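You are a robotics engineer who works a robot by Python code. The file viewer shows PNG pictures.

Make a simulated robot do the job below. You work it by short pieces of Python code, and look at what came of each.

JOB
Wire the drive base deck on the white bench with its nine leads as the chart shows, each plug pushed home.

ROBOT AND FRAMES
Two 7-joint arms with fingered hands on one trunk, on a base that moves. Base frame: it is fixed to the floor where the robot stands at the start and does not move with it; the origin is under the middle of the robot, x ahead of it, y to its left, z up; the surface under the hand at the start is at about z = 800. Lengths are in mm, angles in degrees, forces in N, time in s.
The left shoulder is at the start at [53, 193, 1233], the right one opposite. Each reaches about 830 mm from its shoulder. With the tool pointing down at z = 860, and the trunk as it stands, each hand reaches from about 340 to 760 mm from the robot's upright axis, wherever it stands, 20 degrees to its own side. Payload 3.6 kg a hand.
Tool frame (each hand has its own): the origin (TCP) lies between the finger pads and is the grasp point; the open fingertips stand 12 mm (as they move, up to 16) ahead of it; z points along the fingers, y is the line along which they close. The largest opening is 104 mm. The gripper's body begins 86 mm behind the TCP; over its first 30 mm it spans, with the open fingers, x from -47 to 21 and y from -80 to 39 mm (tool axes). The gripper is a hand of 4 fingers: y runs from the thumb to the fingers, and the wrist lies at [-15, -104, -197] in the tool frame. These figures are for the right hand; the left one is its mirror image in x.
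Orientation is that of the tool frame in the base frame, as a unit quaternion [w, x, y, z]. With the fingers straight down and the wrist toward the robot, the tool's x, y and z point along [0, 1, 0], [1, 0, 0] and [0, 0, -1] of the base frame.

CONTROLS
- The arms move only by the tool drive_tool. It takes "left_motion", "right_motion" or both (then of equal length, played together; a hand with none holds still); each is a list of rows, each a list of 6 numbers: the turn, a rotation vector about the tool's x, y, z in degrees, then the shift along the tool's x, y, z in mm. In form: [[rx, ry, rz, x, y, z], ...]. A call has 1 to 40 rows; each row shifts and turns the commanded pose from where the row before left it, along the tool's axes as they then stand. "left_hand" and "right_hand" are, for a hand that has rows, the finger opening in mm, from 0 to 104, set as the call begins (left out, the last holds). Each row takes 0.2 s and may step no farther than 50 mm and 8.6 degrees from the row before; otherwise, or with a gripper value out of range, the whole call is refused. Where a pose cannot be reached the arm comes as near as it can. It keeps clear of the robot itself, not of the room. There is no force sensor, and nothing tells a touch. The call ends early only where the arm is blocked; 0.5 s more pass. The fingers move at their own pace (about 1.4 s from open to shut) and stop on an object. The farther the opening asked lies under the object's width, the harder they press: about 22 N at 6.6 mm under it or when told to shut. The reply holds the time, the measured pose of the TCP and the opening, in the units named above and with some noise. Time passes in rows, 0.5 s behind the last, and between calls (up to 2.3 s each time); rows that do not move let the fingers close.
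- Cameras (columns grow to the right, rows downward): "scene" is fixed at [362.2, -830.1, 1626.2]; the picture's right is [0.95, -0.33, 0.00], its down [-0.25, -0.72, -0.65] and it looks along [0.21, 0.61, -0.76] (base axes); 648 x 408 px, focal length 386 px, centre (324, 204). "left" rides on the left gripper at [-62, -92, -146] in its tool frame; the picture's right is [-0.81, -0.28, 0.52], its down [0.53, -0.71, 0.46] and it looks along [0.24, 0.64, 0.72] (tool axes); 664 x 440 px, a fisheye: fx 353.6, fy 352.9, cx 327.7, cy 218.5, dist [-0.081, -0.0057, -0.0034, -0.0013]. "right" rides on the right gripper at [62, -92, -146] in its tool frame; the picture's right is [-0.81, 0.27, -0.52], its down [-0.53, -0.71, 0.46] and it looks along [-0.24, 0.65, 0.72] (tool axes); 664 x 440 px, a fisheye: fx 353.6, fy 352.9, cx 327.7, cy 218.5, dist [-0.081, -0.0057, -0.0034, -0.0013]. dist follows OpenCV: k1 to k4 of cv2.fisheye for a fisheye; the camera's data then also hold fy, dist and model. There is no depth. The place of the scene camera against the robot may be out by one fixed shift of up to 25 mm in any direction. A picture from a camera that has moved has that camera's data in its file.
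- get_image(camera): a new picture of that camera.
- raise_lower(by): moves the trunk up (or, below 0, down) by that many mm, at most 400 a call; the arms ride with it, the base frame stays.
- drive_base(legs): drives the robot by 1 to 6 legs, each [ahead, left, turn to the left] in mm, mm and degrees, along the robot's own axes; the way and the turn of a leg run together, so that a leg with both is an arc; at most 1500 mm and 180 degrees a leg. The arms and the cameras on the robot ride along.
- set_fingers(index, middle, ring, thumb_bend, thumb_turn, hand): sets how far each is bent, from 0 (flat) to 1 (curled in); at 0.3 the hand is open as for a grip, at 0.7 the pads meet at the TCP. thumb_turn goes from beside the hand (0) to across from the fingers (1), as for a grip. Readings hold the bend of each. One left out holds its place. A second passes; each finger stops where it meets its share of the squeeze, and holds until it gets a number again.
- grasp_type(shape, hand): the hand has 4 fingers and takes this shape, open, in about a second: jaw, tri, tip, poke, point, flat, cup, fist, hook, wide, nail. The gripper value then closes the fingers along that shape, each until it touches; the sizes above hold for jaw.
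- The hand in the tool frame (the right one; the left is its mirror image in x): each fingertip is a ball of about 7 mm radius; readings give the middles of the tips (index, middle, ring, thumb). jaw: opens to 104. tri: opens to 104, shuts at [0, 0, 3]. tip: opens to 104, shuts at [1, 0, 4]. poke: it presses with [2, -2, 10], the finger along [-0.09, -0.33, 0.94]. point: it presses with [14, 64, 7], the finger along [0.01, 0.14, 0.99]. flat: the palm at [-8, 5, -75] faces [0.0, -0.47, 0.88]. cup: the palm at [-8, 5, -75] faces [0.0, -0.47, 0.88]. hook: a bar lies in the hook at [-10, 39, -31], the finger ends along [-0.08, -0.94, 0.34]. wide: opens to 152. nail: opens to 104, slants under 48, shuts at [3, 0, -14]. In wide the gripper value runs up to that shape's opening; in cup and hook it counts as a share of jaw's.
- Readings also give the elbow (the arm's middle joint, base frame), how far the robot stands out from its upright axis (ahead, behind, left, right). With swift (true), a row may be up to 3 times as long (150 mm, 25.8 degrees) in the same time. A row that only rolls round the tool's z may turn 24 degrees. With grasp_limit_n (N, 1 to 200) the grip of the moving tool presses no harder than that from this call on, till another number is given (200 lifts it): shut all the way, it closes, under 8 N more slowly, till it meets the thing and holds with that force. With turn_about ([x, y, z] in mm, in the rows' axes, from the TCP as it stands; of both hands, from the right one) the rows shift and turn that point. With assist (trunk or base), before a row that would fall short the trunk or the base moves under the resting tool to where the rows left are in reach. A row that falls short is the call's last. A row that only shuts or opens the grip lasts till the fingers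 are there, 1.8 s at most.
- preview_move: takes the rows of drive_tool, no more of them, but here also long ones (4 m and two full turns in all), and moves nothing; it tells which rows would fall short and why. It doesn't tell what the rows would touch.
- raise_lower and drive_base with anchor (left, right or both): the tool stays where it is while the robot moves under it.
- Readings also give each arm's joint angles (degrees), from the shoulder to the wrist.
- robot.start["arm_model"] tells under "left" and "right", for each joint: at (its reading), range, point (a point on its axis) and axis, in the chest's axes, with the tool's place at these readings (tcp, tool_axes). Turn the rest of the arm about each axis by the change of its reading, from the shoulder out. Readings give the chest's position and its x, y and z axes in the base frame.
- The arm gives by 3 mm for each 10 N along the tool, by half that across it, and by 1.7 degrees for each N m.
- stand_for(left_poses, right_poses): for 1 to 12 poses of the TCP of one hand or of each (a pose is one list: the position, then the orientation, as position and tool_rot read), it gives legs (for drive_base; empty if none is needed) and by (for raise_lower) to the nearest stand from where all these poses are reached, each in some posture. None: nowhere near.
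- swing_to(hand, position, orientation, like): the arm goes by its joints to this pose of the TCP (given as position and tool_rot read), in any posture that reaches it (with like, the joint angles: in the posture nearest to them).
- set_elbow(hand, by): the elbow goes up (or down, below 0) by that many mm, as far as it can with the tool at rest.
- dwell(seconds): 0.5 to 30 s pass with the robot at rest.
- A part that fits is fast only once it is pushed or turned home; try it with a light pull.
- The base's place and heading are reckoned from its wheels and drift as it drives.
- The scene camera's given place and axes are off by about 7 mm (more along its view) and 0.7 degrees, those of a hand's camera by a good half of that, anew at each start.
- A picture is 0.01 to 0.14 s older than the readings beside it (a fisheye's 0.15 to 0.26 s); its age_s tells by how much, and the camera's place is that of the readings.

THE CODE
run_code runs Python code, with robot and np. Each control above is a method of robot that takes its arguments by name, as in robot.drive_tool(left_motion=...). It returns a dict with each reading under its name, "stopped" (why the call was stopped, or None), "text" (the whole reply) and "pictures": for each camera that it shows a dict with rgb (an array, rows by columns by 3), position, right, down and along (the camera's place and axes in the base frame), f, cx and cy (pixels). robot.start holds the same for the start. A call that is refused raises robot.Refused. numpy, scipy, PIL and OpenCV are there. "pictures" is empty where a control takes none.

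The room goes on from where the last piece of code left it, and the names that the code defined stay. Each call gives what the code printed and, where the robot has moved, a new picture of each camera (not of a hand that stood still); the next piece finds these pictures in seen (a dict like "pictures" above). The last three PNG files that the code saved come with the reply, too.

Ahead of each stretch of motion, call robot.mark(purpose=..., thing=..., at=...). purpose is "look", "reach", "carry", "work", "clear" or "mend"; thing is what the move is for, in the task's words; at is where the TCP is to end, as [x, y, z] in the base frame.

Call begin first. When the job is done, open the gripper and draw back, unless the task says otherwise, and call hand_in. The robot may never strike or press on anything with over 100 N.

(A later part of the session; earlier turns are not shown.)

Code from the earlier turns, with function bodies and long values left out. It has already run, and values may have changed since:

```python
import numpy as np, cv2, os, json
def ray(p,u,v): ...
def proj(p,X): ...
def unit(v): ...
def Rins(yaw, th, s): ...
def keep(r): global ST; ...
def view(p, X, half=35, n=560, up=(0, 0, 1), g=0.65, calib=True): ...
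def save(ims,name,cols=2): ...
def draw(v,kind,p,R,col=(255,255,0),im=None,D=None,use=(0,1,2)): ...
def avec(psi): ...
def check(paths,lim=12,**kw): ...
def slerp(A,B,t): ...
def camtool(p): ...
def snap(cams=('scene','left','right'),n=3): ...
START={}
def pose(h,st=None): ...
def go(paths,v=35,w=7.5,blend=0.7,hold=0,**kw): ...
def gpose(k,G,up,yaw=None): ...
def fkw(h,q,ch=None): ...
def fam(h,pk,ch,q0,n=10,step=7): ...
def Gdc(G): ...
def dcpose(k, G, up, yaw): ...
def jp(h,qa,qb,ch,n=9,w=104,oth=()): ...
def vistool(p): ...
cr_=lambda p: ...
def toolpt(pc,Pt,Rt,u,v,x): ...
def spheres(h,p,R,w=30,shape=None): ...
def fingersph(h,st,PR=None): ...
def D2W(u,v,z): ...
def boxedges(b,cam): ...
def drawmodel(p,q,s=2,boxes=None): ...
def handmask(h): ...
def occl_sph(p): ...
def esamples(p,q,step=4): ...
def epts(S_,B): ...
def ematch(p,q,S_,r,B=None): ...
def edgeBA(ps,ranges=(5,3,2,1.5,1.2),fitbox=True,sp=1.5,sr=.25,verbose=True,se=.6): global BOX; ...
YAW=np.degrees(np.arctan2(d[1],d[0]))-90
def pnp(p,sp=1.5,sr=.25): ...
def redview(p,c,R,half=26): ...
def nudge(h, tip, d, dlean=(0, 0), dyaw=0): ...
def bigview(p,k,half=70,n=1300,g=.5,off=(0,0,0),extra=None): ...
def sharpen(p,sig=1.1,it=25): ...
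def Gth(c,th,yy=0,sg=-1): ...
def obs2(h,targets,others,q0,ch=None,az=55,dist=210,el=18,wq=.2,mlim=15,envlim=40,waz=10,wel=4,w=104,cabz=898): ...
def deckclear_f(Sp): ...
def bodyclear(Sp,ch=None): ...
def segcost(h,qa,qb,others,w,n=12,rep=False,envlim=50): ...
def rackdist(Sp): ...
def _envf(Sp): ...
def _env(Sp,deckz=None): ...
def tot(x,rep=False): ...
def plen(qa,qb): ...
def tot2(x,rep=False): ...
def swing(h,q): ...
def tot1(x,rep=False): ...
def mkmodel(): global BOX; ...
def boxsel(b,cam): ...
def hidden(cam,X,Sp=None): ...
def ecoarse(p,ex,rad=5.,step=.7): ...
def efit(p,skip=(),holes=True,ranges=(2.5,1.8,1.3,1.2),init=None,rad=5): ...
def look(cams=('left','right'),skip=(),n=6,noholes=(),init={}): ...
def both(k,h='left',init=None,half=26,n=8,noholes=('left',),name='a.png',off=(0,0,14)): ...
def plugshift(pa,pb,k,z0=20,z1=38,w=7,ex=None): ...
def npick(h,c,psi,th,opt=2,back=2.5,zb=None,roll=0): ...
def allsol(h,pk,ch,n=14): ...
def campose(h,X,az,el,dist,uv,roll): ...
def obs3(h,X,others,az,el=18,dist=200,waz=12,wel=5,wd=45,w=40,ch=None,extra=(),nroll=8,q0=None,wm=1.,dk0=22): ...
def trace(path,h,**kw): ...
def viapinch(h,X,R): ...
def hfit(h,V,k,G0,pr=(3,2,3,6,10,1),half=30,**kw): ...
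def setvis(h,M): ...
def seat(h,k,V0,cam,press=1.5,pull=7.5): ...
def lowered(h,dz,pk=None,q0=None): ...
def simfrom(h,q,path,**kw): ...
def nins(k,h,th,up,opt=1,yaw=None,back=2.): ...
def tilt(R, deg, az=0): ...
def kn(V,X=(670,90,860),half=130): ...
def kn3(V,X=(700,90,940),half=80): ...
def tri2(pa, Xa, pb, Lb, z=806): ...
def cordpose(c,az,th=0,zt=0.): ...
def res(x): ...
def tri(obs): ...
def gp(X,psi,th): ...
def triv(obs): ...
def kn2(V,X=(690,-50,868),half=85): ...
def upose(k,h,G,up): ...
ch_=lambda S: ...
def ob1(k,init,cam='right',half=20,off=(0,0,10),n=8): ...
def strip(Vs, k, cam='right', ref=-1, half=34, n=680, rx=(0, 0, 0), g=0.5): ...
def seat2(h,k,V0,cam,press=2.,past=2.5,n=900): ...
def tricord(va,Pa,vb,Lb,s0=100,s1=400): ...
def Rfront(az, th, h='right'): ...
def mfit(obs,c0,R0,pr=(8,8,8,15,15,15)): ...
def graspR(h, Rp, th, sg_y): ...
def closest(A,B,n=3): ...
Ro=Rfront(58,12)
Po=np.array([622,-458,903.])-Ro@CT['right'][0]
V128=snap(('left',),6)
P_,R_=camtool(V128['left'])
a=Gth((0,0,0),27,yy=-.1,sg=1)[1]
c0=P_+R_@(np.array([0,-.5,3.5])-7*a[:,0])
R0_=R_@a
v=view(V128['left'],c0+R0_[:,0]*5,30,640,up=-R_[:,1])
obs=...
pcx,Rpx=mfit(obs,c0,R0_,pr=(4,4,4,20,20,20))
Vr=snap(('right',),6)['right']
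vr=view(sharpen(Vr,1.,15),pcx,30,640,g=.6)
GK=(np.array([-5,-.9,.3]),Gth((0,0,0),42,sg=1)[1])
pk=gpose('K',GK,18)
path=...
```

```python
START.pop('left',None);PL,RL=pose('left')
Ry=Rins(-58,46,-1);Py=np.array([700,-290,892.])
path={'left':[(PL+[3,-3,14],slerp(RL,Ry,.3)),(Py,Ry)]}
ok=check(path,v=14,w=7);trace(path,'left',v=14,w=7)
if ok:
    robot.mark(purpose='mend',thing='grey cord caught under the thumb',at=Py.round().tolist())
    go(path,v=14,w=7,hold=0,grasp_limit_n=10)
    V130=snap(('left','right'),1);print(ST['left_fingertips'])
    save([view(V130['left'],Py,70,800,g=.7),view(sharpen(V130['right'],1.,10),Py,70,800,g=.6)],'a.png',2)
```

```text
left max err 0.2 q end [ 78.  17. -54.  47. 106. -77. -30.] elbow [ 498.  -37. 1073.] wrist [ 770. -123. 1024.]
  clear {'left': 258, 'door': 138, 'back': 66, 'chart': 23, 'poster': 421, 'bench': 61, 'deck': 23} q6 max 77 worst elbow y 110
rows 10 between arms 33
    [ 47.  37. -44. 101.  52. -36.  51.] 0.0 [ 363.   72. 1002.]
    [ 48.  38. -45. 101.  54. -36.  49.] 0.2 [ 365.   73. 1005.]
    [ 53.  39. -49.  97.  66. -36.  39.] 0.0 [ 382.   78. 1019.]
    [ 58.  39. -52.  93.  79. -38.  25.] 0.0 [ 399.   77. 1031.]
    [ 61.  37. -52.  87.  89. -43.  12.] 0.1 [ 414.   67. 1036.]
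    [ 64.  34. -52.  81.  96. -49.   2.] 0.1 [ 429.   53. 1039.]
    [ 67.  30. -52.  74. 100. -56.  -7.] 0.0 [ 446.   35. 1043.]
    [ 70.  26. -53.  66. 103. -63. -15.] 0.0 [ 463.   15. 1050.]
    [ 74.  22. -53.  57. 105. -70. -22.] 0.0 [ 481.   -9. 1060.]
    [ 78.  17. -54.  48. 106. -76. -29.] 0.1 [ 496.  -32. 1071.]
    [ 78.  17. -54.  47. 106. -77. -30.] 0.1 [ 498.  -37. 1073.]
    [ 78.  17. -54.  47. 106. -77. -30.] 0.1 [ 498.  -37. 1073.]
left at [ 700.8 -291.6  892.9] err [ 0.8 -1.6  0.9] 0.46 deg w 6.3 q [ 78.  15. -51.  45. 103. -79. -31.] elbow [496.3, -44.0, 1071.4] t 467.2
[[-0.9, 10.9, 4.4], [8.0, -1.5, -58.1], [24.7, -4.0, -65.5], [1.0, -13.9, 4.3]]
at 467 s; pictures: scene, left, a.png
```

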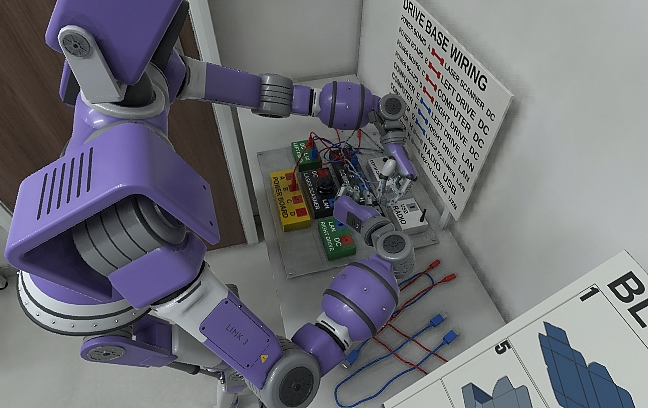

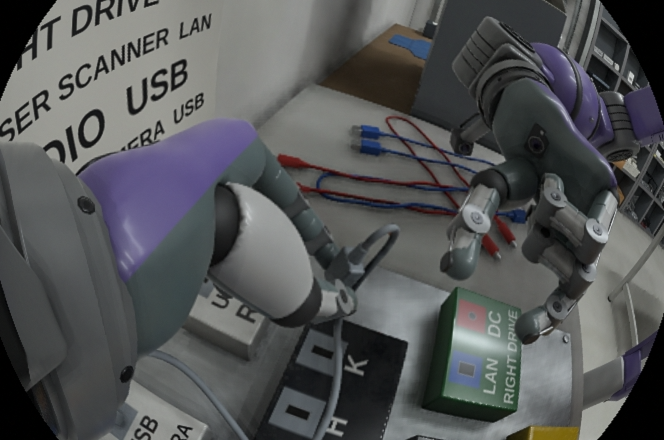

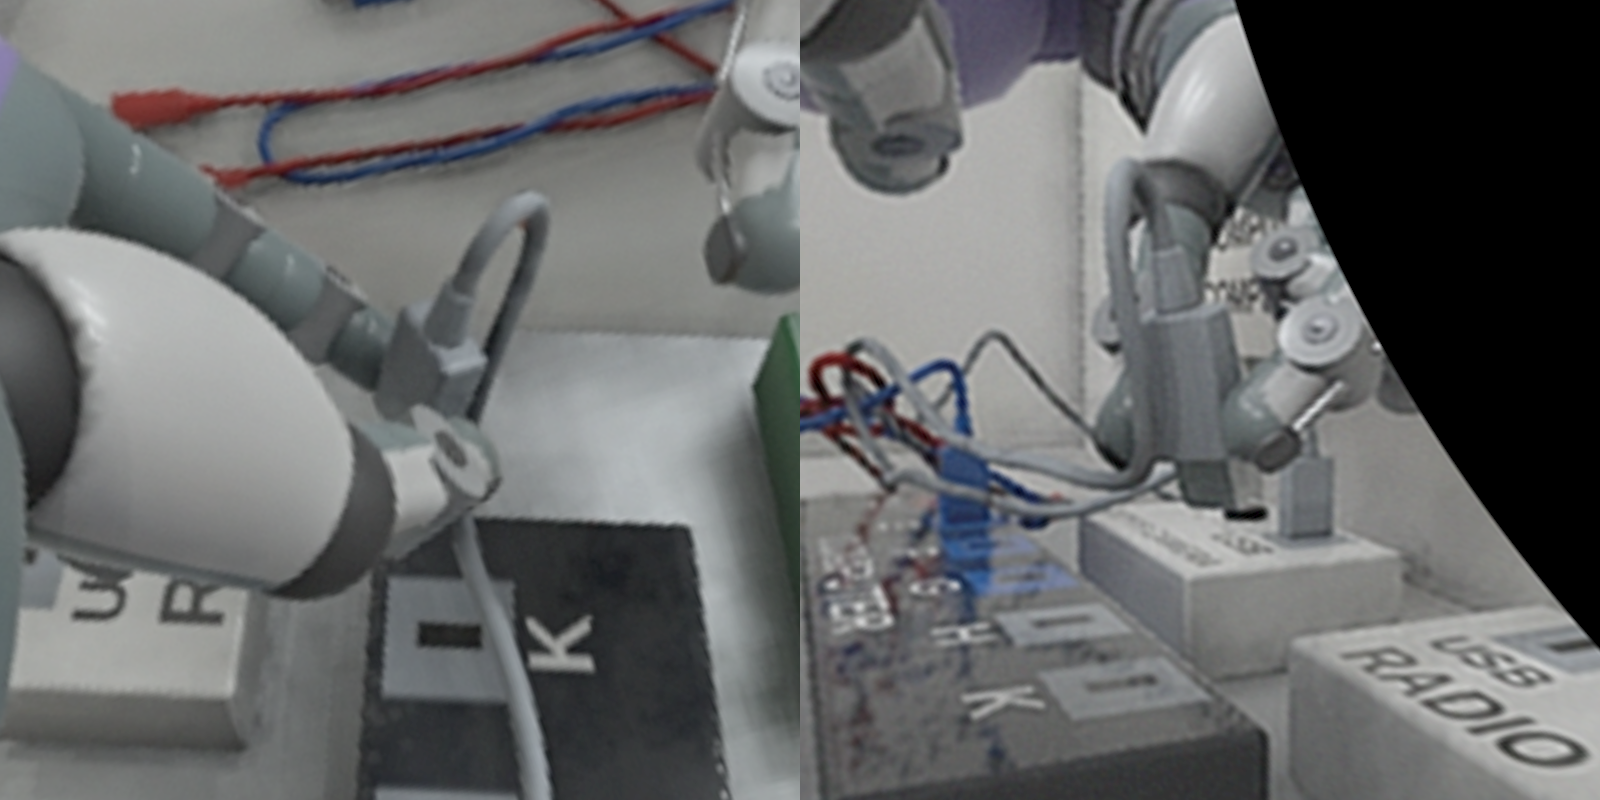

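```python
V131=snap(('left','right'),3);Xh=np.array([697,-292,908.])
vl=view(V131['left'],Xh,40,800,g=.7);vr=view(sharpen(V131['right'],1.,12),Xh,40,800,g=.6);save([vl,vr],'a.png',2)
save([view(V131['left'],(690,-150,870),130,900,g=.7,up=(1,0,0)),view(sharpen(V131['right'],1.,12),(690,-100,880),90,900,g=.6)],'b.png',2)
```

```text
at 467 s; pictures: a.png, b.png
```

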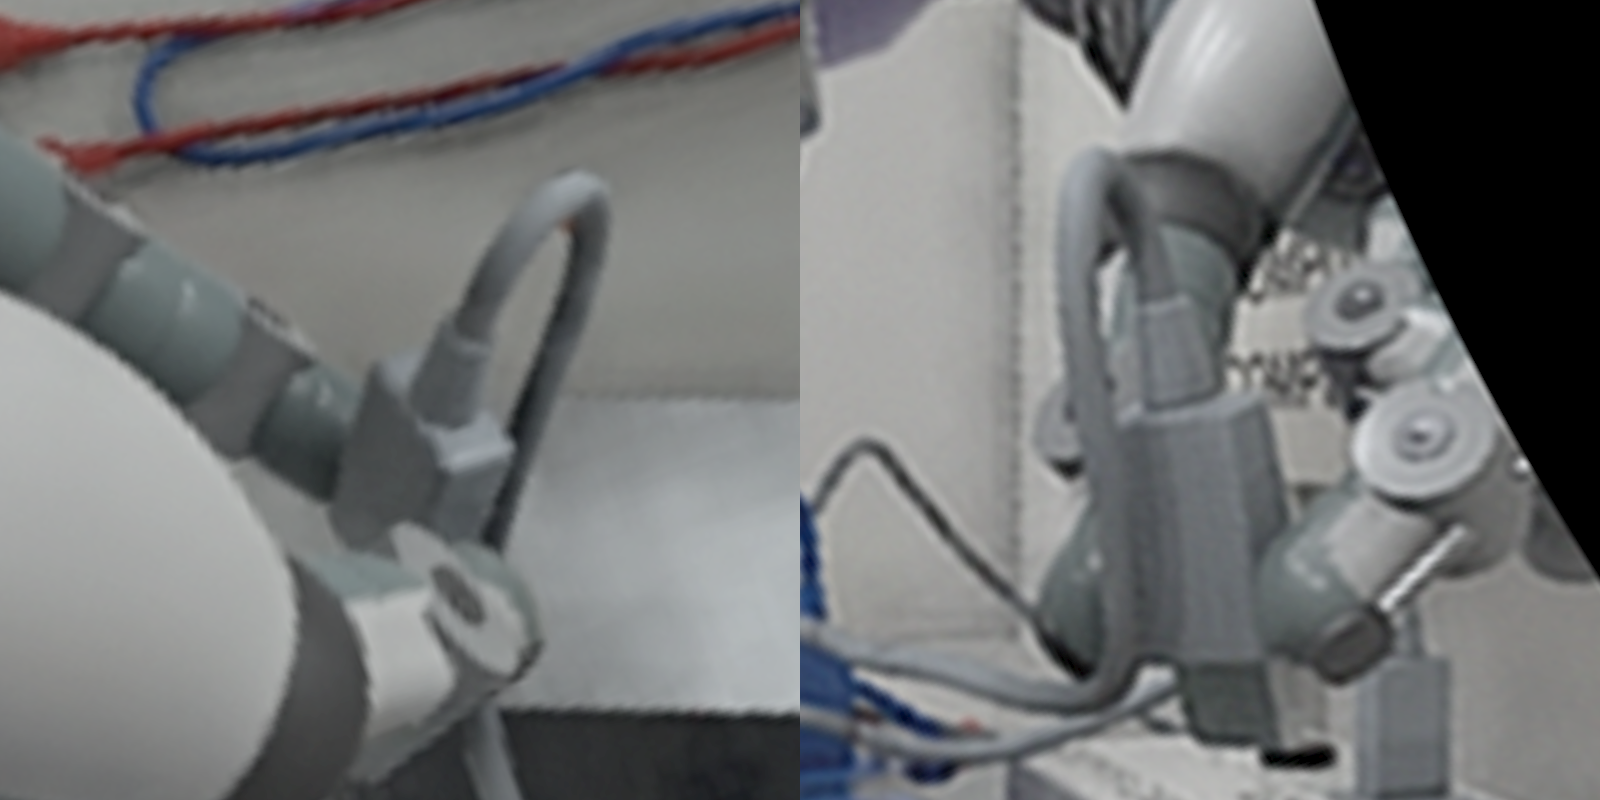

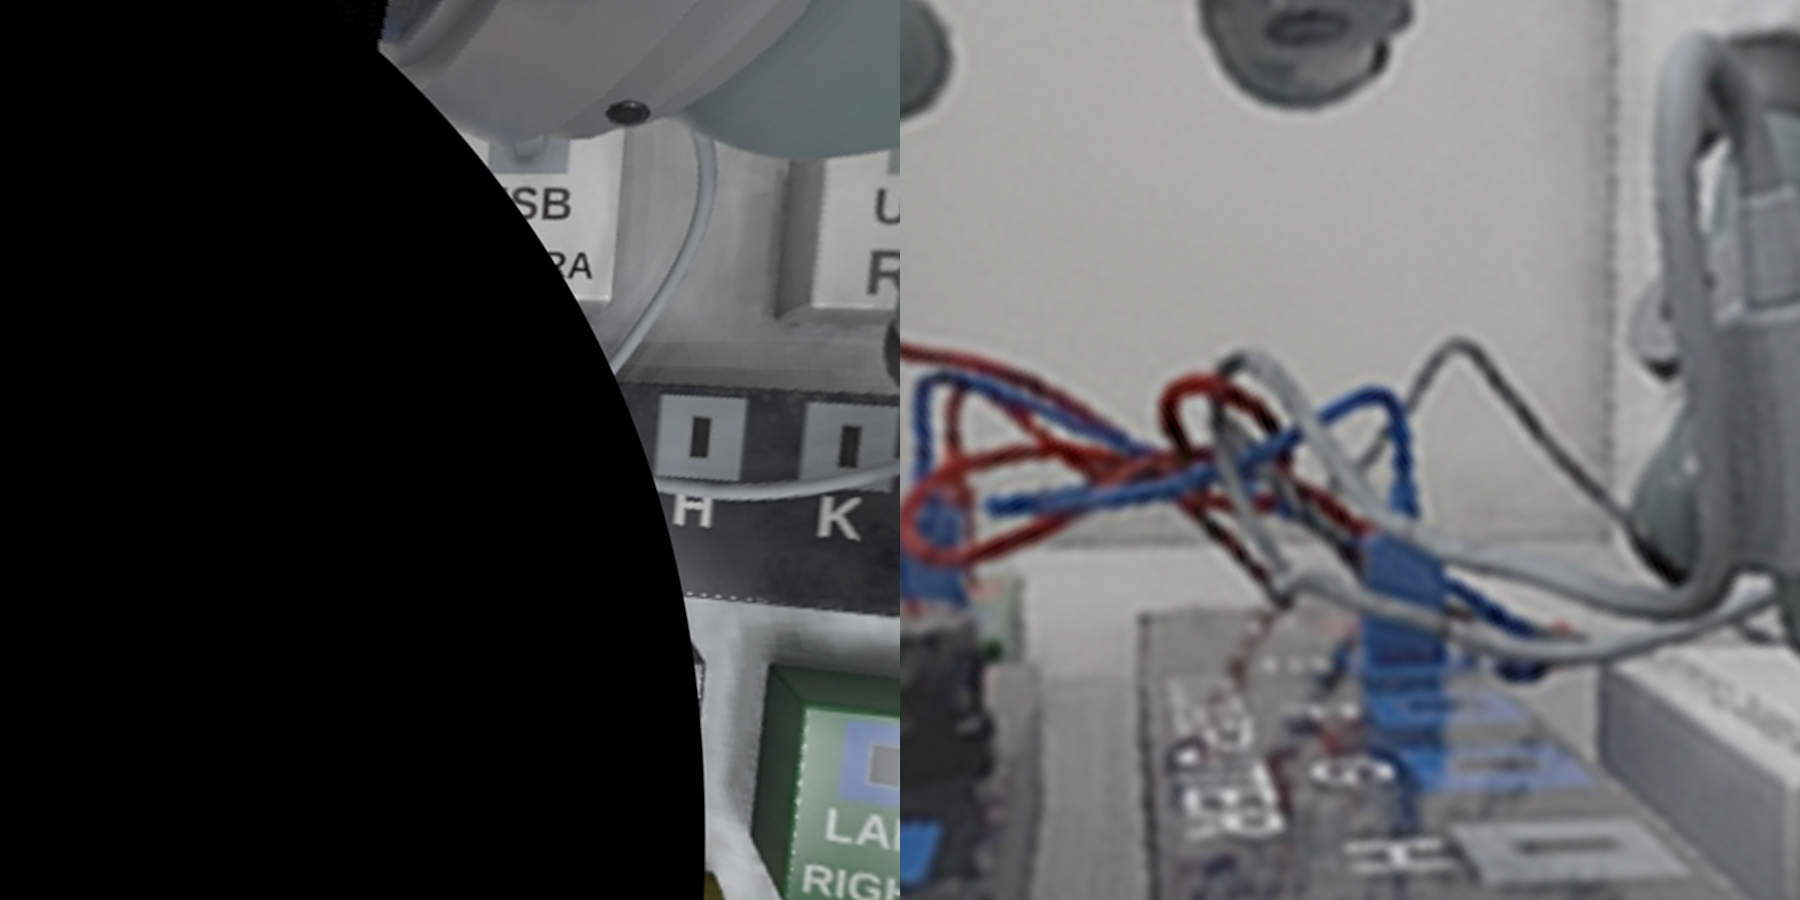

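```python
print('apex',triv([(vl,578,190),(vr,302,165)]),'relief',triv([(vl,465,335),(vr,365,302)]))
print(tricord(vl,[(592,215),(575,290),(545,370),(520,450),(500,530)],vr,[(285,180),(282,260),(290,380),(305,500),(315,620),(295,685)]))
P_,R_=camtool(V131['left']);a=Gth((0,0,0),38,yy=.08,sg=1)[1];c0=P_+R_@(np.array([0,-1,4.])-7*a[:,0]);R0_=R_@a
obs=[(vl,(-12.5,7.75,-4),(378,362),6),(vl,(-12.5,-7.75,-4),(445,472),6),(vl,(-12.5,-7.75,4),(512,448),6),(vl,(-22,0,0),(465,335),6),(vl,(12.5,7.75,-4),(330,512),8),(vr,(-22,0,0),(365,302),6),(vr,(-12.5,7.75,-4),(462,398),6),(vr,(21,6,0),(470,742),10),(vr,(21,-6,0),(395,735),15)]
pcx,Rpx=mfit(obs,c0,R0_,pr=(5,5,5,15,15,15));GK=(R_.T@(pcx-P_),R_.T@Rpx);print(pcx,Rpx.round(2),GK[0].round(1),GK[1].round(2),'tips in plug',((np.array(ST['left_fingertips'])[[0,3]]-GK[0])@GK[1]).round(1))
save([draw(v,'USB',pcx,Rpx) for v in (vl,vr)],'a.png',2)
```

```text
apex (array([ 681.4, -300.2,  929. ]), [[-16.0, -8.0], [-18.0, 5.0]]) relief (array([ 691.7, -292.7,  917.2]), [[-11.0, -6.0], [-11.0, 4.0]])
[[ 674.2 -321.1  905.7    0.2]
 [ 674.9 -323.3  891.8    0.1]
 [ 679.3 -312.9  889.1    0.2]
 [ 682.9 -303.2  886.4    0.5]
 [ 685.7 -294.3  883.1    0.4]]
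res [-1.8 -0.8 -0.5 -1.  -0.3 -0.5 -1.3 -0.1 -0.1 -0.1 -2.3  2.  -1.5 -0.3 -0.1 -0.2 -1.4 -0. ]
[ 695.45 -292.37  894.77] [[ 0.18  0.45 -0.88]
 [ 0.01 -0.89 -0.45]
 [-0.98  0.07 -0.17]] [-5.8 -1.4  1.6] [[ 0.8  -0.11 -0.59]
 [ 0.08  0.99 -0.08]
 [ 0.59  0.01  0.8 ]] tips in plug [[  6.5  11.7  -1.6]
 [  6.  -13.1  -0.9]]
at 467 s; pictures: a.png
```

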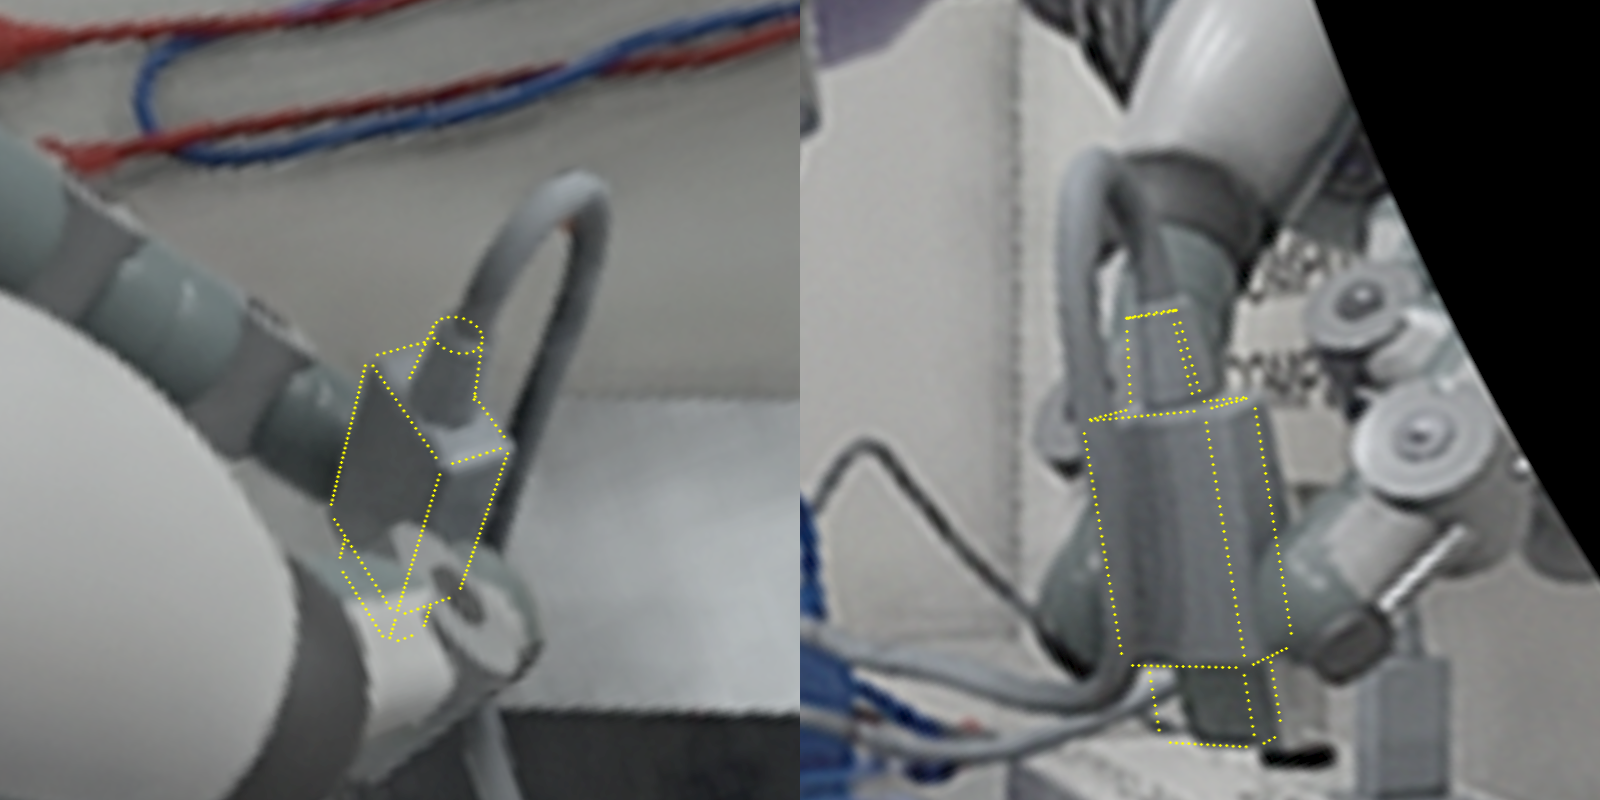

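```python
d=unit(ray(vr,305,172));Xa=vr['position']+d*((np.array([682,-300,929.])-vr['position'])@d);print(Xa)
START['right']=camtool(V131['right']);PR,RR=pose('right')
Rg=Rfront(42,20);Pg=Xa-Rg@[0,0,2.]
path={'right':[(Pg-Rg@[0,0,26.],Rg),(Pg,Rg)]}
ok=check(path,v=14,w=5,lim=3);trace(path,'right',v=14,w=5)
if ok:
    robot.mark(purpose='mend',thing='grey cord hairpin, hold it for a new grip on the plug',at=Pg.round().tolist())
    go(path,v=14,w=5,hold=1,right_hand=20)
    V132=snap(('left','right'),2);PR,RR=camtool(V132['right'])
    vl=view(V132['left'],Xa,35,800,g=.7);vr=view(sharpen(V132['right'],1.,12),Xa,35,800,g=.6);ims=[]
    for v in (vl,vr):
        im=v['rgb'].copy();u=proj(v,PR+RR@[0,0,3.]);cv2.circle(im,(int(u[0]),int(u[1])),5,(0,255,255),-1);ims.append(im)
    save(ims,'a.png',2)
```

```text
[ 683.36 -300.53  928.88]
right max err 0.2 q end [ 46.  32. -34.  97. -78.  54.  36.] elbow [ 364. -638.  989.] wrist [ 618. -500. 1011.]
  clear {'left': 668, 'door': 618, 'back': 174, 'chart': 133, 'poster': 31, 'bench': 79, 'deck': 80} q6 max 67 worst elbow y -715
rows 8 between arms 14
    [ 44.  29. -33.  94. -67.  67.  19.] 0.0 [ 358. -626.  979.]
    [ 44.  30. -33.  94. -68.  66.  20.] 0.0 [ 358. -627.  979.]
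    [ 43.  31. -33.  96. -69.  63.  23.] 0.0 [ 355. -634.  982.]
    [ 43.  33. -32.  98. -71.  60.  27.] 0.0 [ 352. -642.  985.]
    [ 43.  34. -32. 100. -74.  57.  32.] 0.0 [ 349. -650.  989.]
    [ 43.  35. -32. 101. -76.  54.  36.] 0.0 [ 349. -655.  993.]
    [ 45.  34. -33.  99. -77.  54.  37.] 0.2 [ 356. -648.  991.]
    [ 46.  32. -34.  97. -78.  54.  36.] 0.0 [ 363. -640.  990.]
    [ 46.  32. -34.  97. -78.  54.  36.] 0.0 [ 364. -638.  989.]
    [ 46.  32. -34.  97. -78.  54.  36.] 0.0 [ 364. -638.  989.]
right at [ 681.  -302.3  931.5] err [-0.96 -0.51  1.94] 0.46 deg w 22.5 q [ 46.  32. -34.  97. -78.  54.  36.] elbow [363.7, -638.6, 987.0] t 469.4
at 471 s; pictures: scene, right, a.png
```

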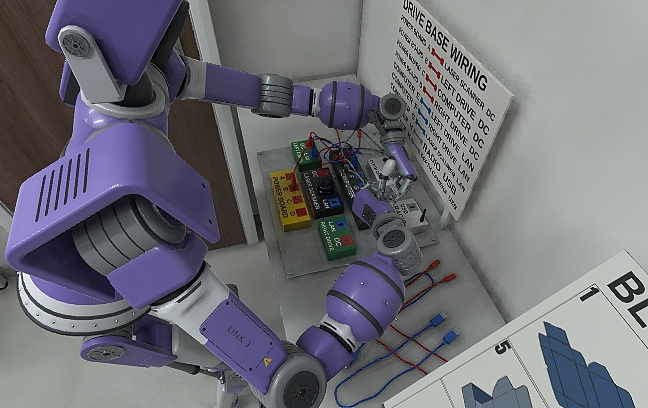

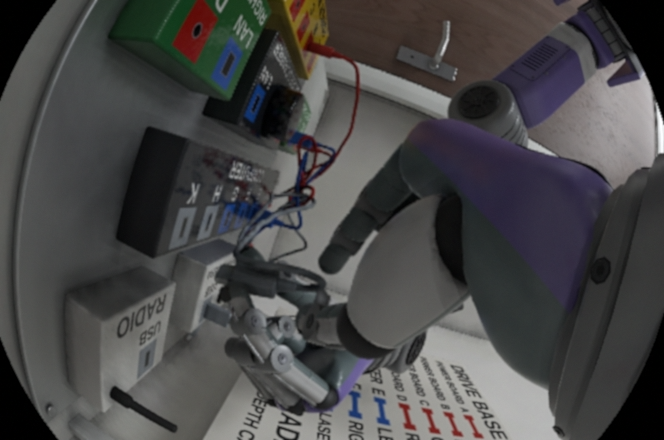

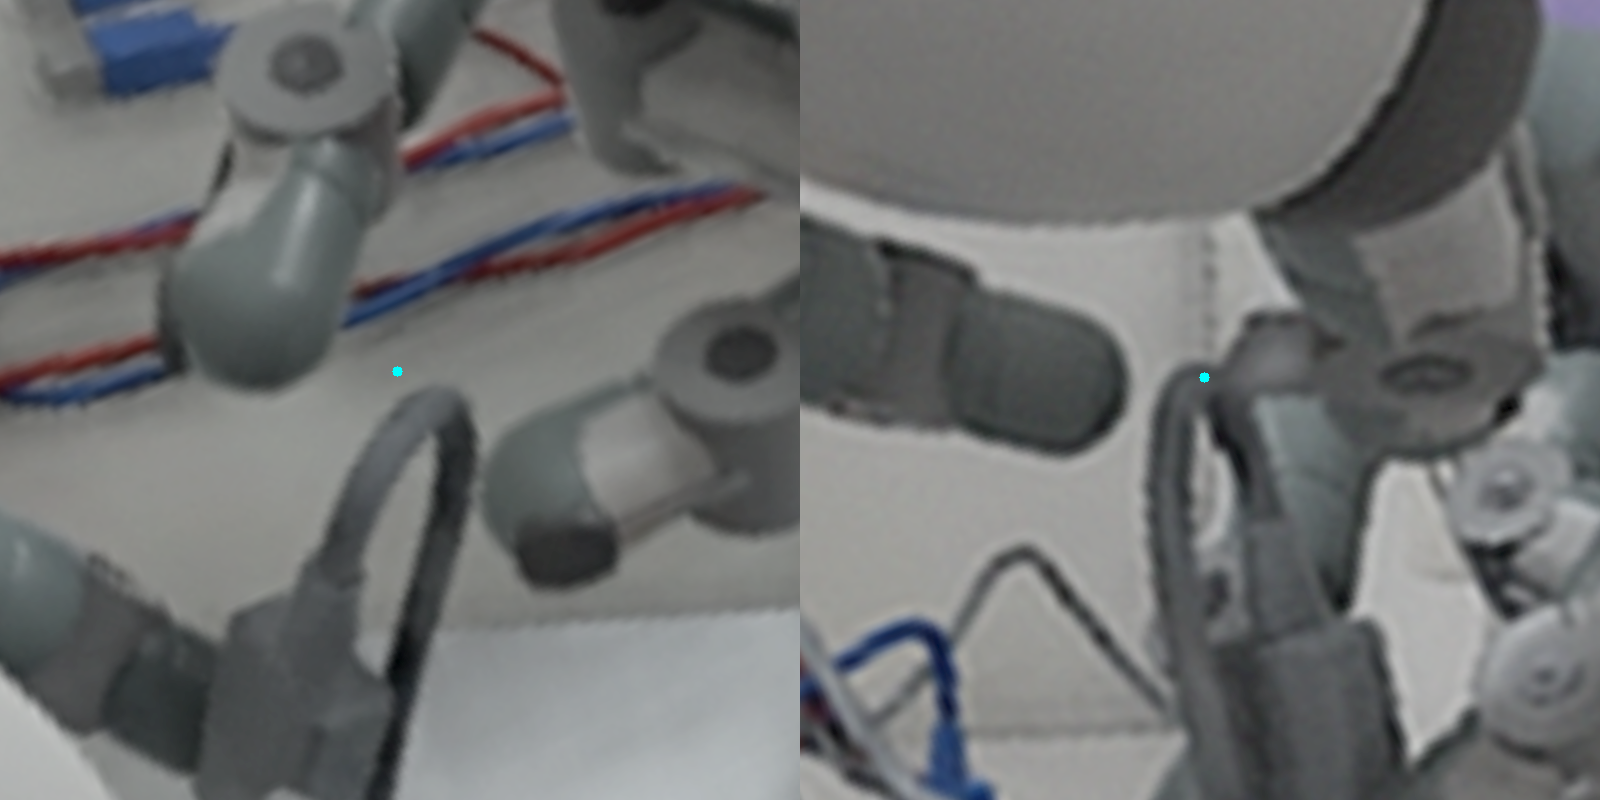

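```python
START['right']=(PR,RR)
go({'right':[(PR+[0,0,-2.5],RR)]},v=4)
r=keep(robot.drive_tool(right_motion=[[0]*6]*1,right_hand=0,grasp_limit_n=14));print(ST['right_gripper_width'],ST['right_fingertips'],ST['t'])
V133=snap(('left','right'),1)
vl=view(V133['left'],Xa-[0,0,12],40,800,g=.7);vr=view(sharpen(V133['right'],1.,12),Xa-[0,0,12],40,800,g=.6);save([vl,vr],'a.png',2)
```

```text
right at [ 681.5 -302.3  928.8] err [ 0.29  1.64 -0.48] 0.07 deg w 22.5 q [ 46.  32. -34.  97. -77.  54.  36.] elbow [365.1, -638.5, 990.3] t 474.3
0.0 [[1.7, 6.9, 5.0], [-7.6, -3.7, -47.5], [-25.1, -7.3, -55.5], [0.6, -8.3, 4.1]] 476.2
at 477 s; pictures: scene, right, a.png
```

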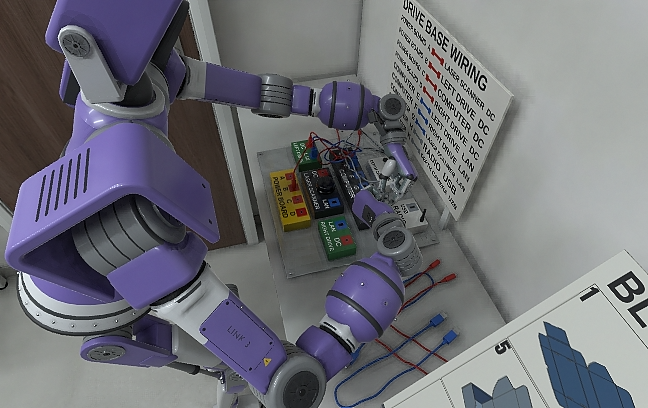

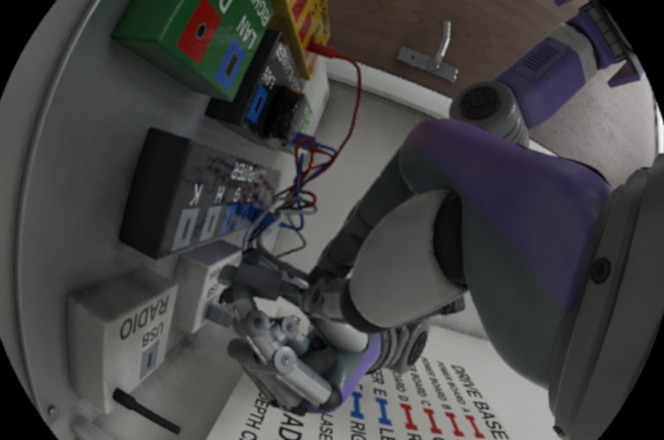

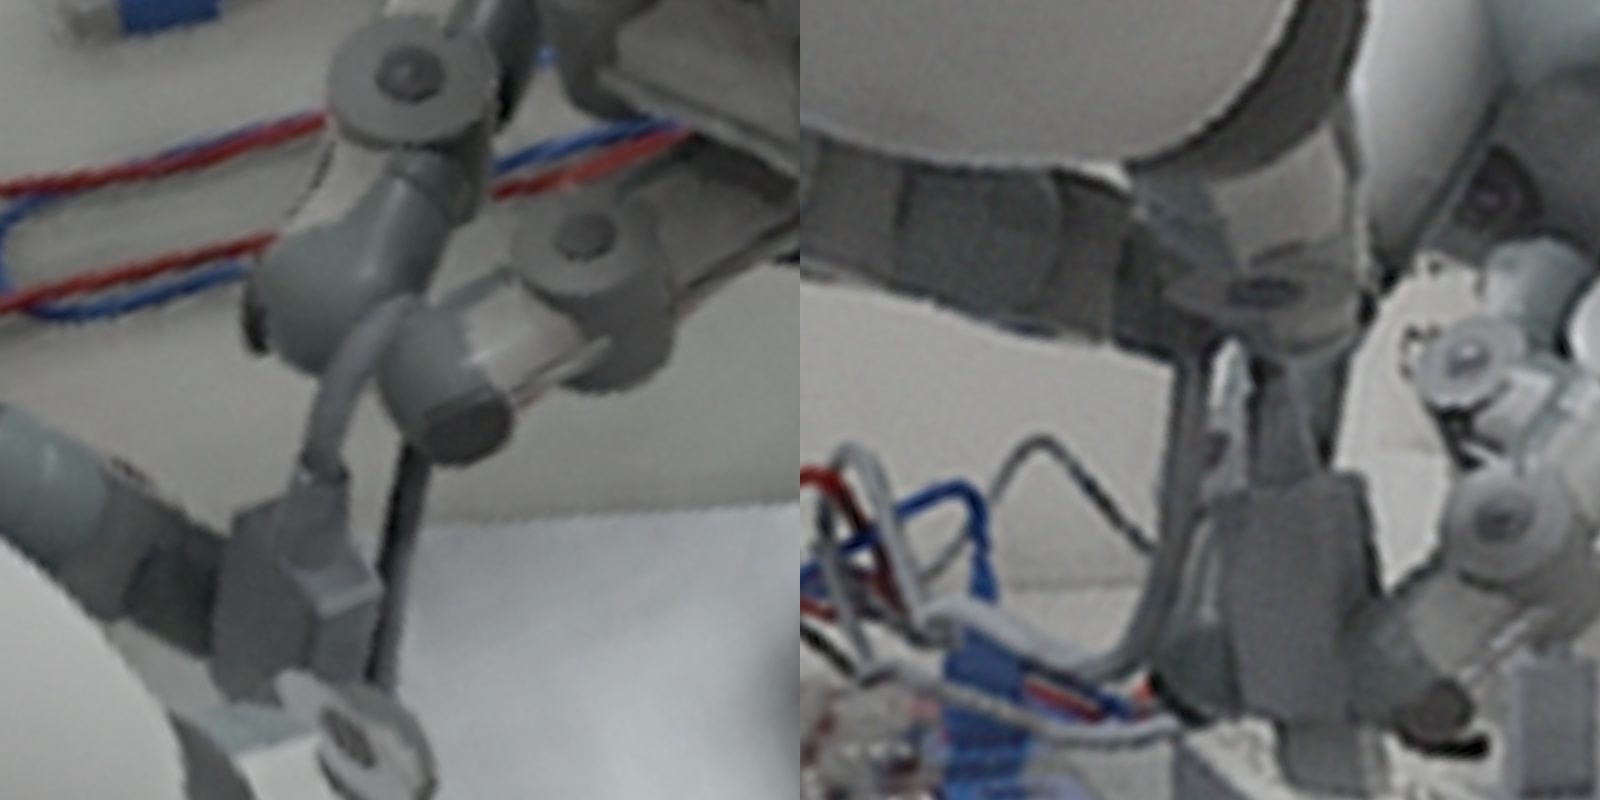

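```python
START['left']=camtool(V133['left'])
Rg=graspR('left',Rpx,49,avec(-58));Pg=pcx-3*Rpx[:,0]-Rg@[0,-1,4.]+[0.5,0,0]
path={'left':[(Pg,Rg)]}
if check(path,v=6,w=5,lim=-6):
    robot.mark(purpose='mend',thing='grey USB plug, new grip higher up',at=Pg.round().tolist())
    r=keep(robot.drive_tool(left_motion=[[0]*6]*1,left_hand=22))
    go(path,v=6,w=5,hold=0)
    V134=snap(('left','right'),2);P_,R_=camtool(V134['left']);print(ST['left_fingertips'],ST['right_fingertips'])
    vl=view(V134['left'],pcx-[0,0,-3],32,800,g=.7);vr=view(sharpen(V134['right'],1.,12),pcx-[0,0,-3],32,800,g=.6);save([draw(v,'USB',pcx,Rpx,use=(0,)) for v in (vl,vr)],'a.png',2)
```

```text
left max err 0.0 q end [ 76.  21. -53.  62.  98. -73. -31.] elbow [ 487.  -14. 1066.] wrist [ 749. -138. 1055.]
  clear {'left': 342, 'door': 266, 'back': 65, 'chart': 23, 'poster': 414, 'bench': 78, 'deck': 40} q6 max 79 worst elbow y 10
rows 5 between arms 6
left at [ 696.6 -292.3  902.9] err [-0.99 -0.13  1.69] 0.47 deg w 23.8 q [ 76.  21. -54.  62.  99. -72. -31.] elbow [487.5, -10.2, 1072.2] t 483.1
[[0.0, 19.2, 3.7], [9.3, -3.2, -46.6], [25.7, -6.9, -55.7], [0.3, -18.9, 3.4]] [[1.5, 4.4, 3.5], [-7.8, -1.8, -59.1], [-24.6, -3.9, -65.6], [-0.6, -8.6, 2.6]]
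at 483 s; pictures: scene, left, a.png
```

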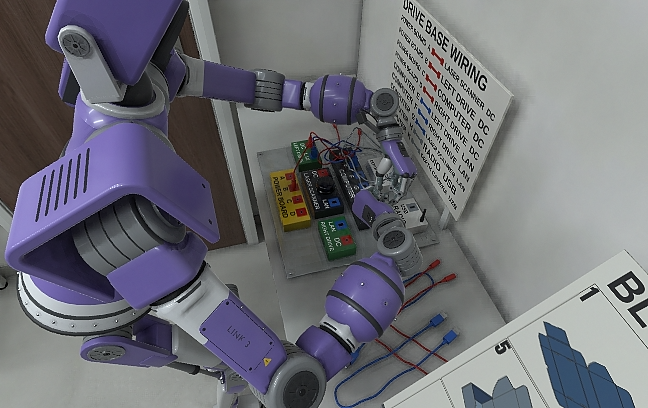

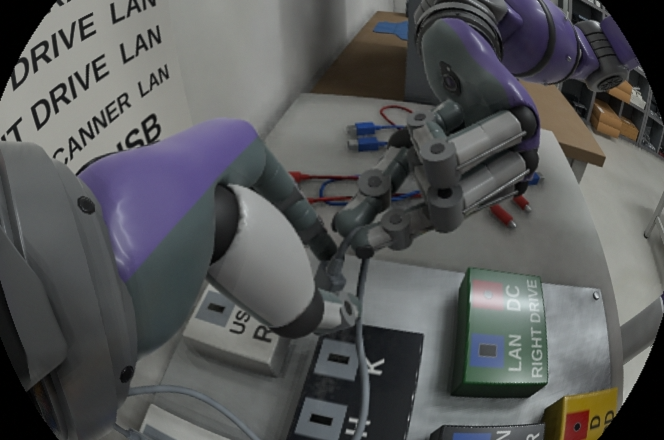

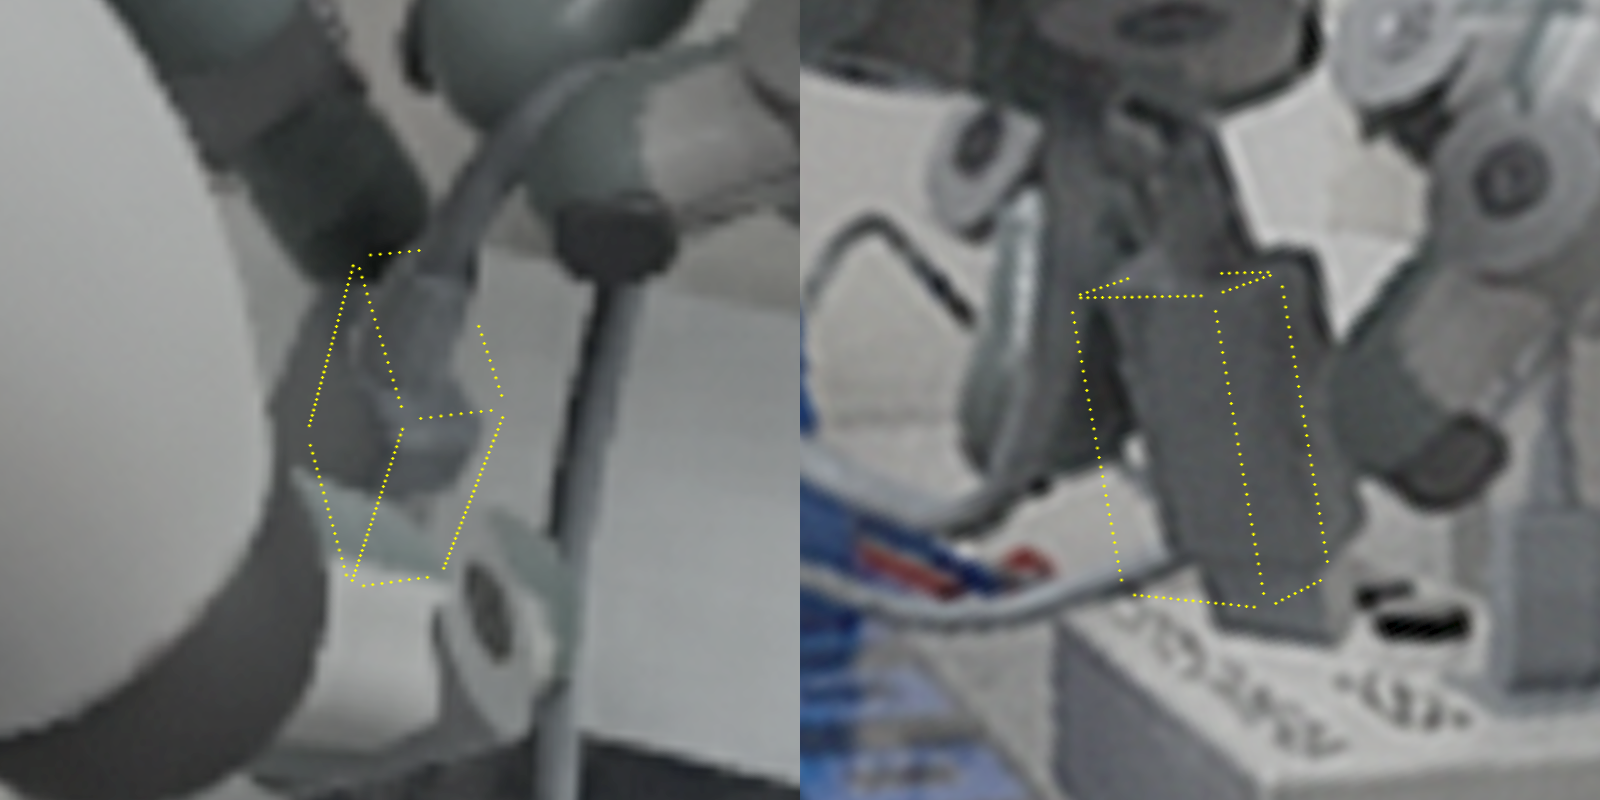

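```python
ft=P_+np.array(ST['left_fingertips'])@R_.T;vr2=dict(vr);du=np.array([600,410])-proj(vr,ft[0]);vr2['cx']+=du[0];vr2['cy']+=du[1];print(du)
obs=[(vl,(-12.5,-7.75,-4),(390,440),7),(vl,(-12.5,-7.75,4),(480,428),6),(vl,(-12.5,7.75,-4),(338,285),14),(vl,(-22,0,0),(440,280),7),(vl,(12.5,7.75,-4),(275,415),10),(vr2,(-12.5,-7.75,4),(306,312),7),(vr2,(-12.5,7.75,-4),(513,252),6),(vr2,(12.5,-7.75,4),(386,565),8),(vr2,(12.5,7.75,-4),(566,515),7),(vr2,(21,-6,1),(416,632),7),(vr2,(21,6,1),(540,642),8)]
pcy,Rpy=mfit(obs,pcx+[3,2,1],Rpx,pr=(6,6,6,20,20,20));print(pcy,Rpy.round(2),'tips in plug',((ft[[0,3]]-pcy)@Rpy).round(1),'axis in tool',(R_.T@Rpy).round(2))
ims=[draw(v,'USB',pcy,Rpy) for v in (vl,vr2)]
for i_,v in zip(ims,[vl,vr2]):
    for f in ft[[0,3]]:
        u=proj(v,f);cv2.circle(i_,(int(u[0]),int(u[1])),int(6*v['f']/np.linalg.norm(f-v['position'])),(0,255,255),1)
save(ims,'a.png',2)
```

```text
[20.32 17.73]
res [-1.2 -0.4  0.2 -0.2 -0.9 -1.4 -0.  -1.3 -2.6  2.4 -2.1 -3.4 -2.8 -1.4 -1.9  0.6  0.7  2.6  2.6  2.2  0.6  1.3]
[ 698.01 -288.46  897.68] [[ 0.28  0.47 -0.83]
 [ 0.03 -0.87 -0.49]
 [-0.96  0.11 -0.26]] tips in plug [[ -1.4  21.3   5.5]
 [ -2.6 -16.8   3.6]] axis in tool [[ 0.73  0.   -0.68]
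 [ 0.03  1.    0.04]
 [ 0.68 -0.05  0.73]]
at 483 s; pictures: a.png
```

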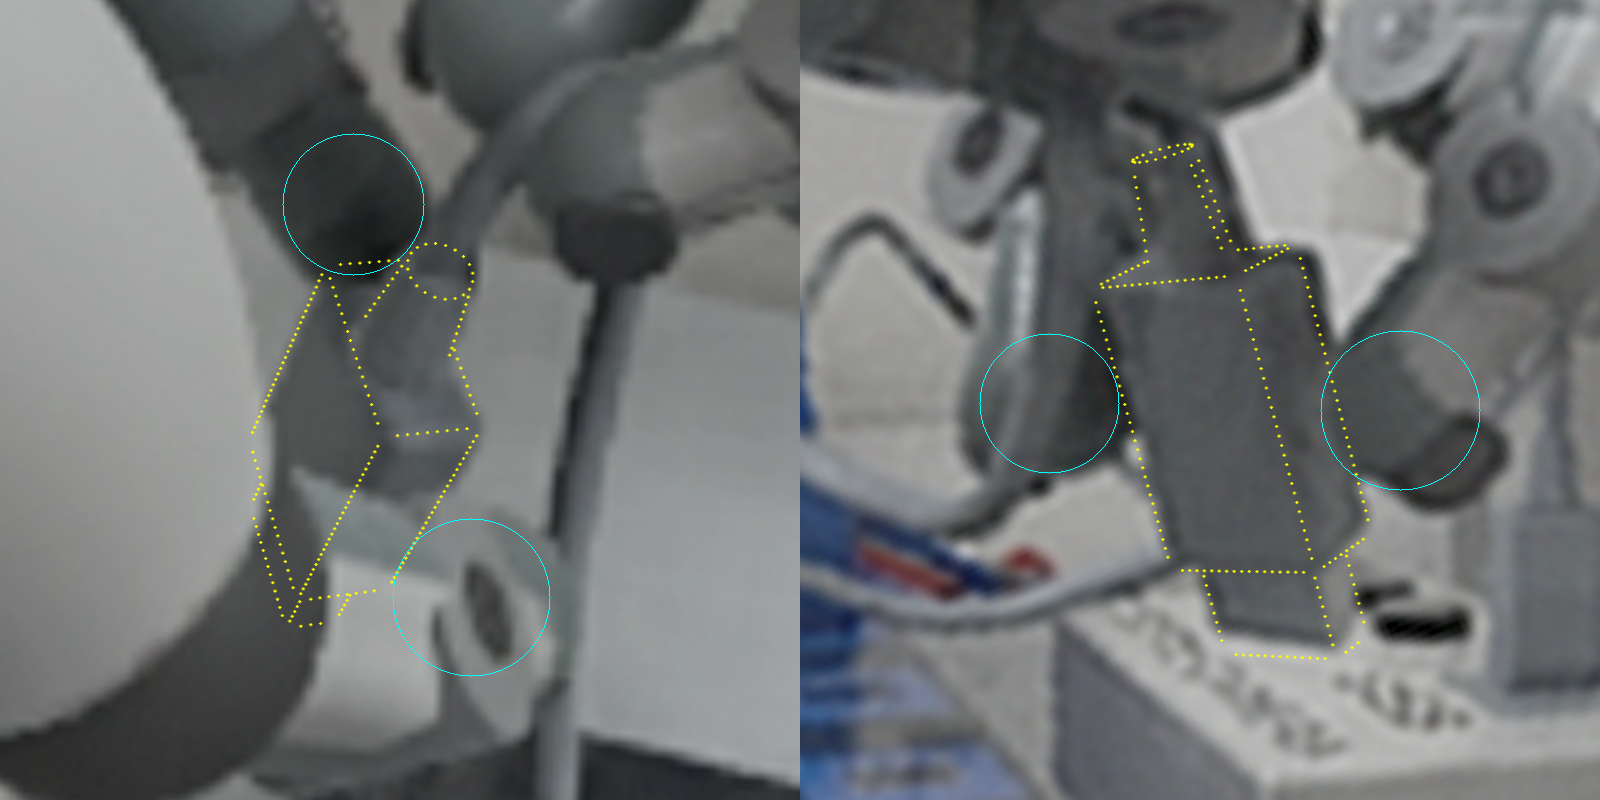

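```python
START['left']=(P_,R_)
Rg=graspR('left',Rpy,49,avec(-58));Pg=pcy-3.5*Rpy[:,0]-.3*Rpy[:,2]-Rg@[0,0,3.6]
path={'left':[(Pg,Rg)]}
if check(path,v=4,w=4,lim=-6):
    go(path,v=4,w=4,hold=1)
    V135=snap(('left','right'),1);P_,R_=camtool(V135['left']);ft=P_+np.array(ST['left_fingertips'])@R_.T;print(((ft[[0,3]]-pcy)@Rpy).round(1))
    vl=view(V135['left'],pcy,32,800,g=.7);vr=view(sharpen(V135['right'],1.,12),pcy,32,800,g=.6);save([draw(v,'USB',pcy,Rpy,use=(0,2)) for v in (vl,vr)],'a.png',2)
```

```text
left max err 0.0 q end [ 74.  26. -54.  72.  95. -66. -28.] elbow [ 475.   11. 1063.] wrist [ 727. -132. 1062.]
  clear {'left': 320, 'door': 241, 'back': 90, 'chart': 47, 'poster': 412, 'bench': 88, 'deck': 50} q6 max 72 worst elbow y 35
rows 4 between arms 8
left at [ 699.8 -286.6  903.6] err [ 1.33  0.74 -0.74] 0.57 deg w 23.8 q [ 74.  25. -54.  70.  95. -67. -29.] elbow [473.9, 4.9, 1064.7] t 484.3
[[ -3.   19.3  -1.1]
 [ -3.  -18.8  -1.8]]
at 484 s; pictures: scene, left, a.png
```

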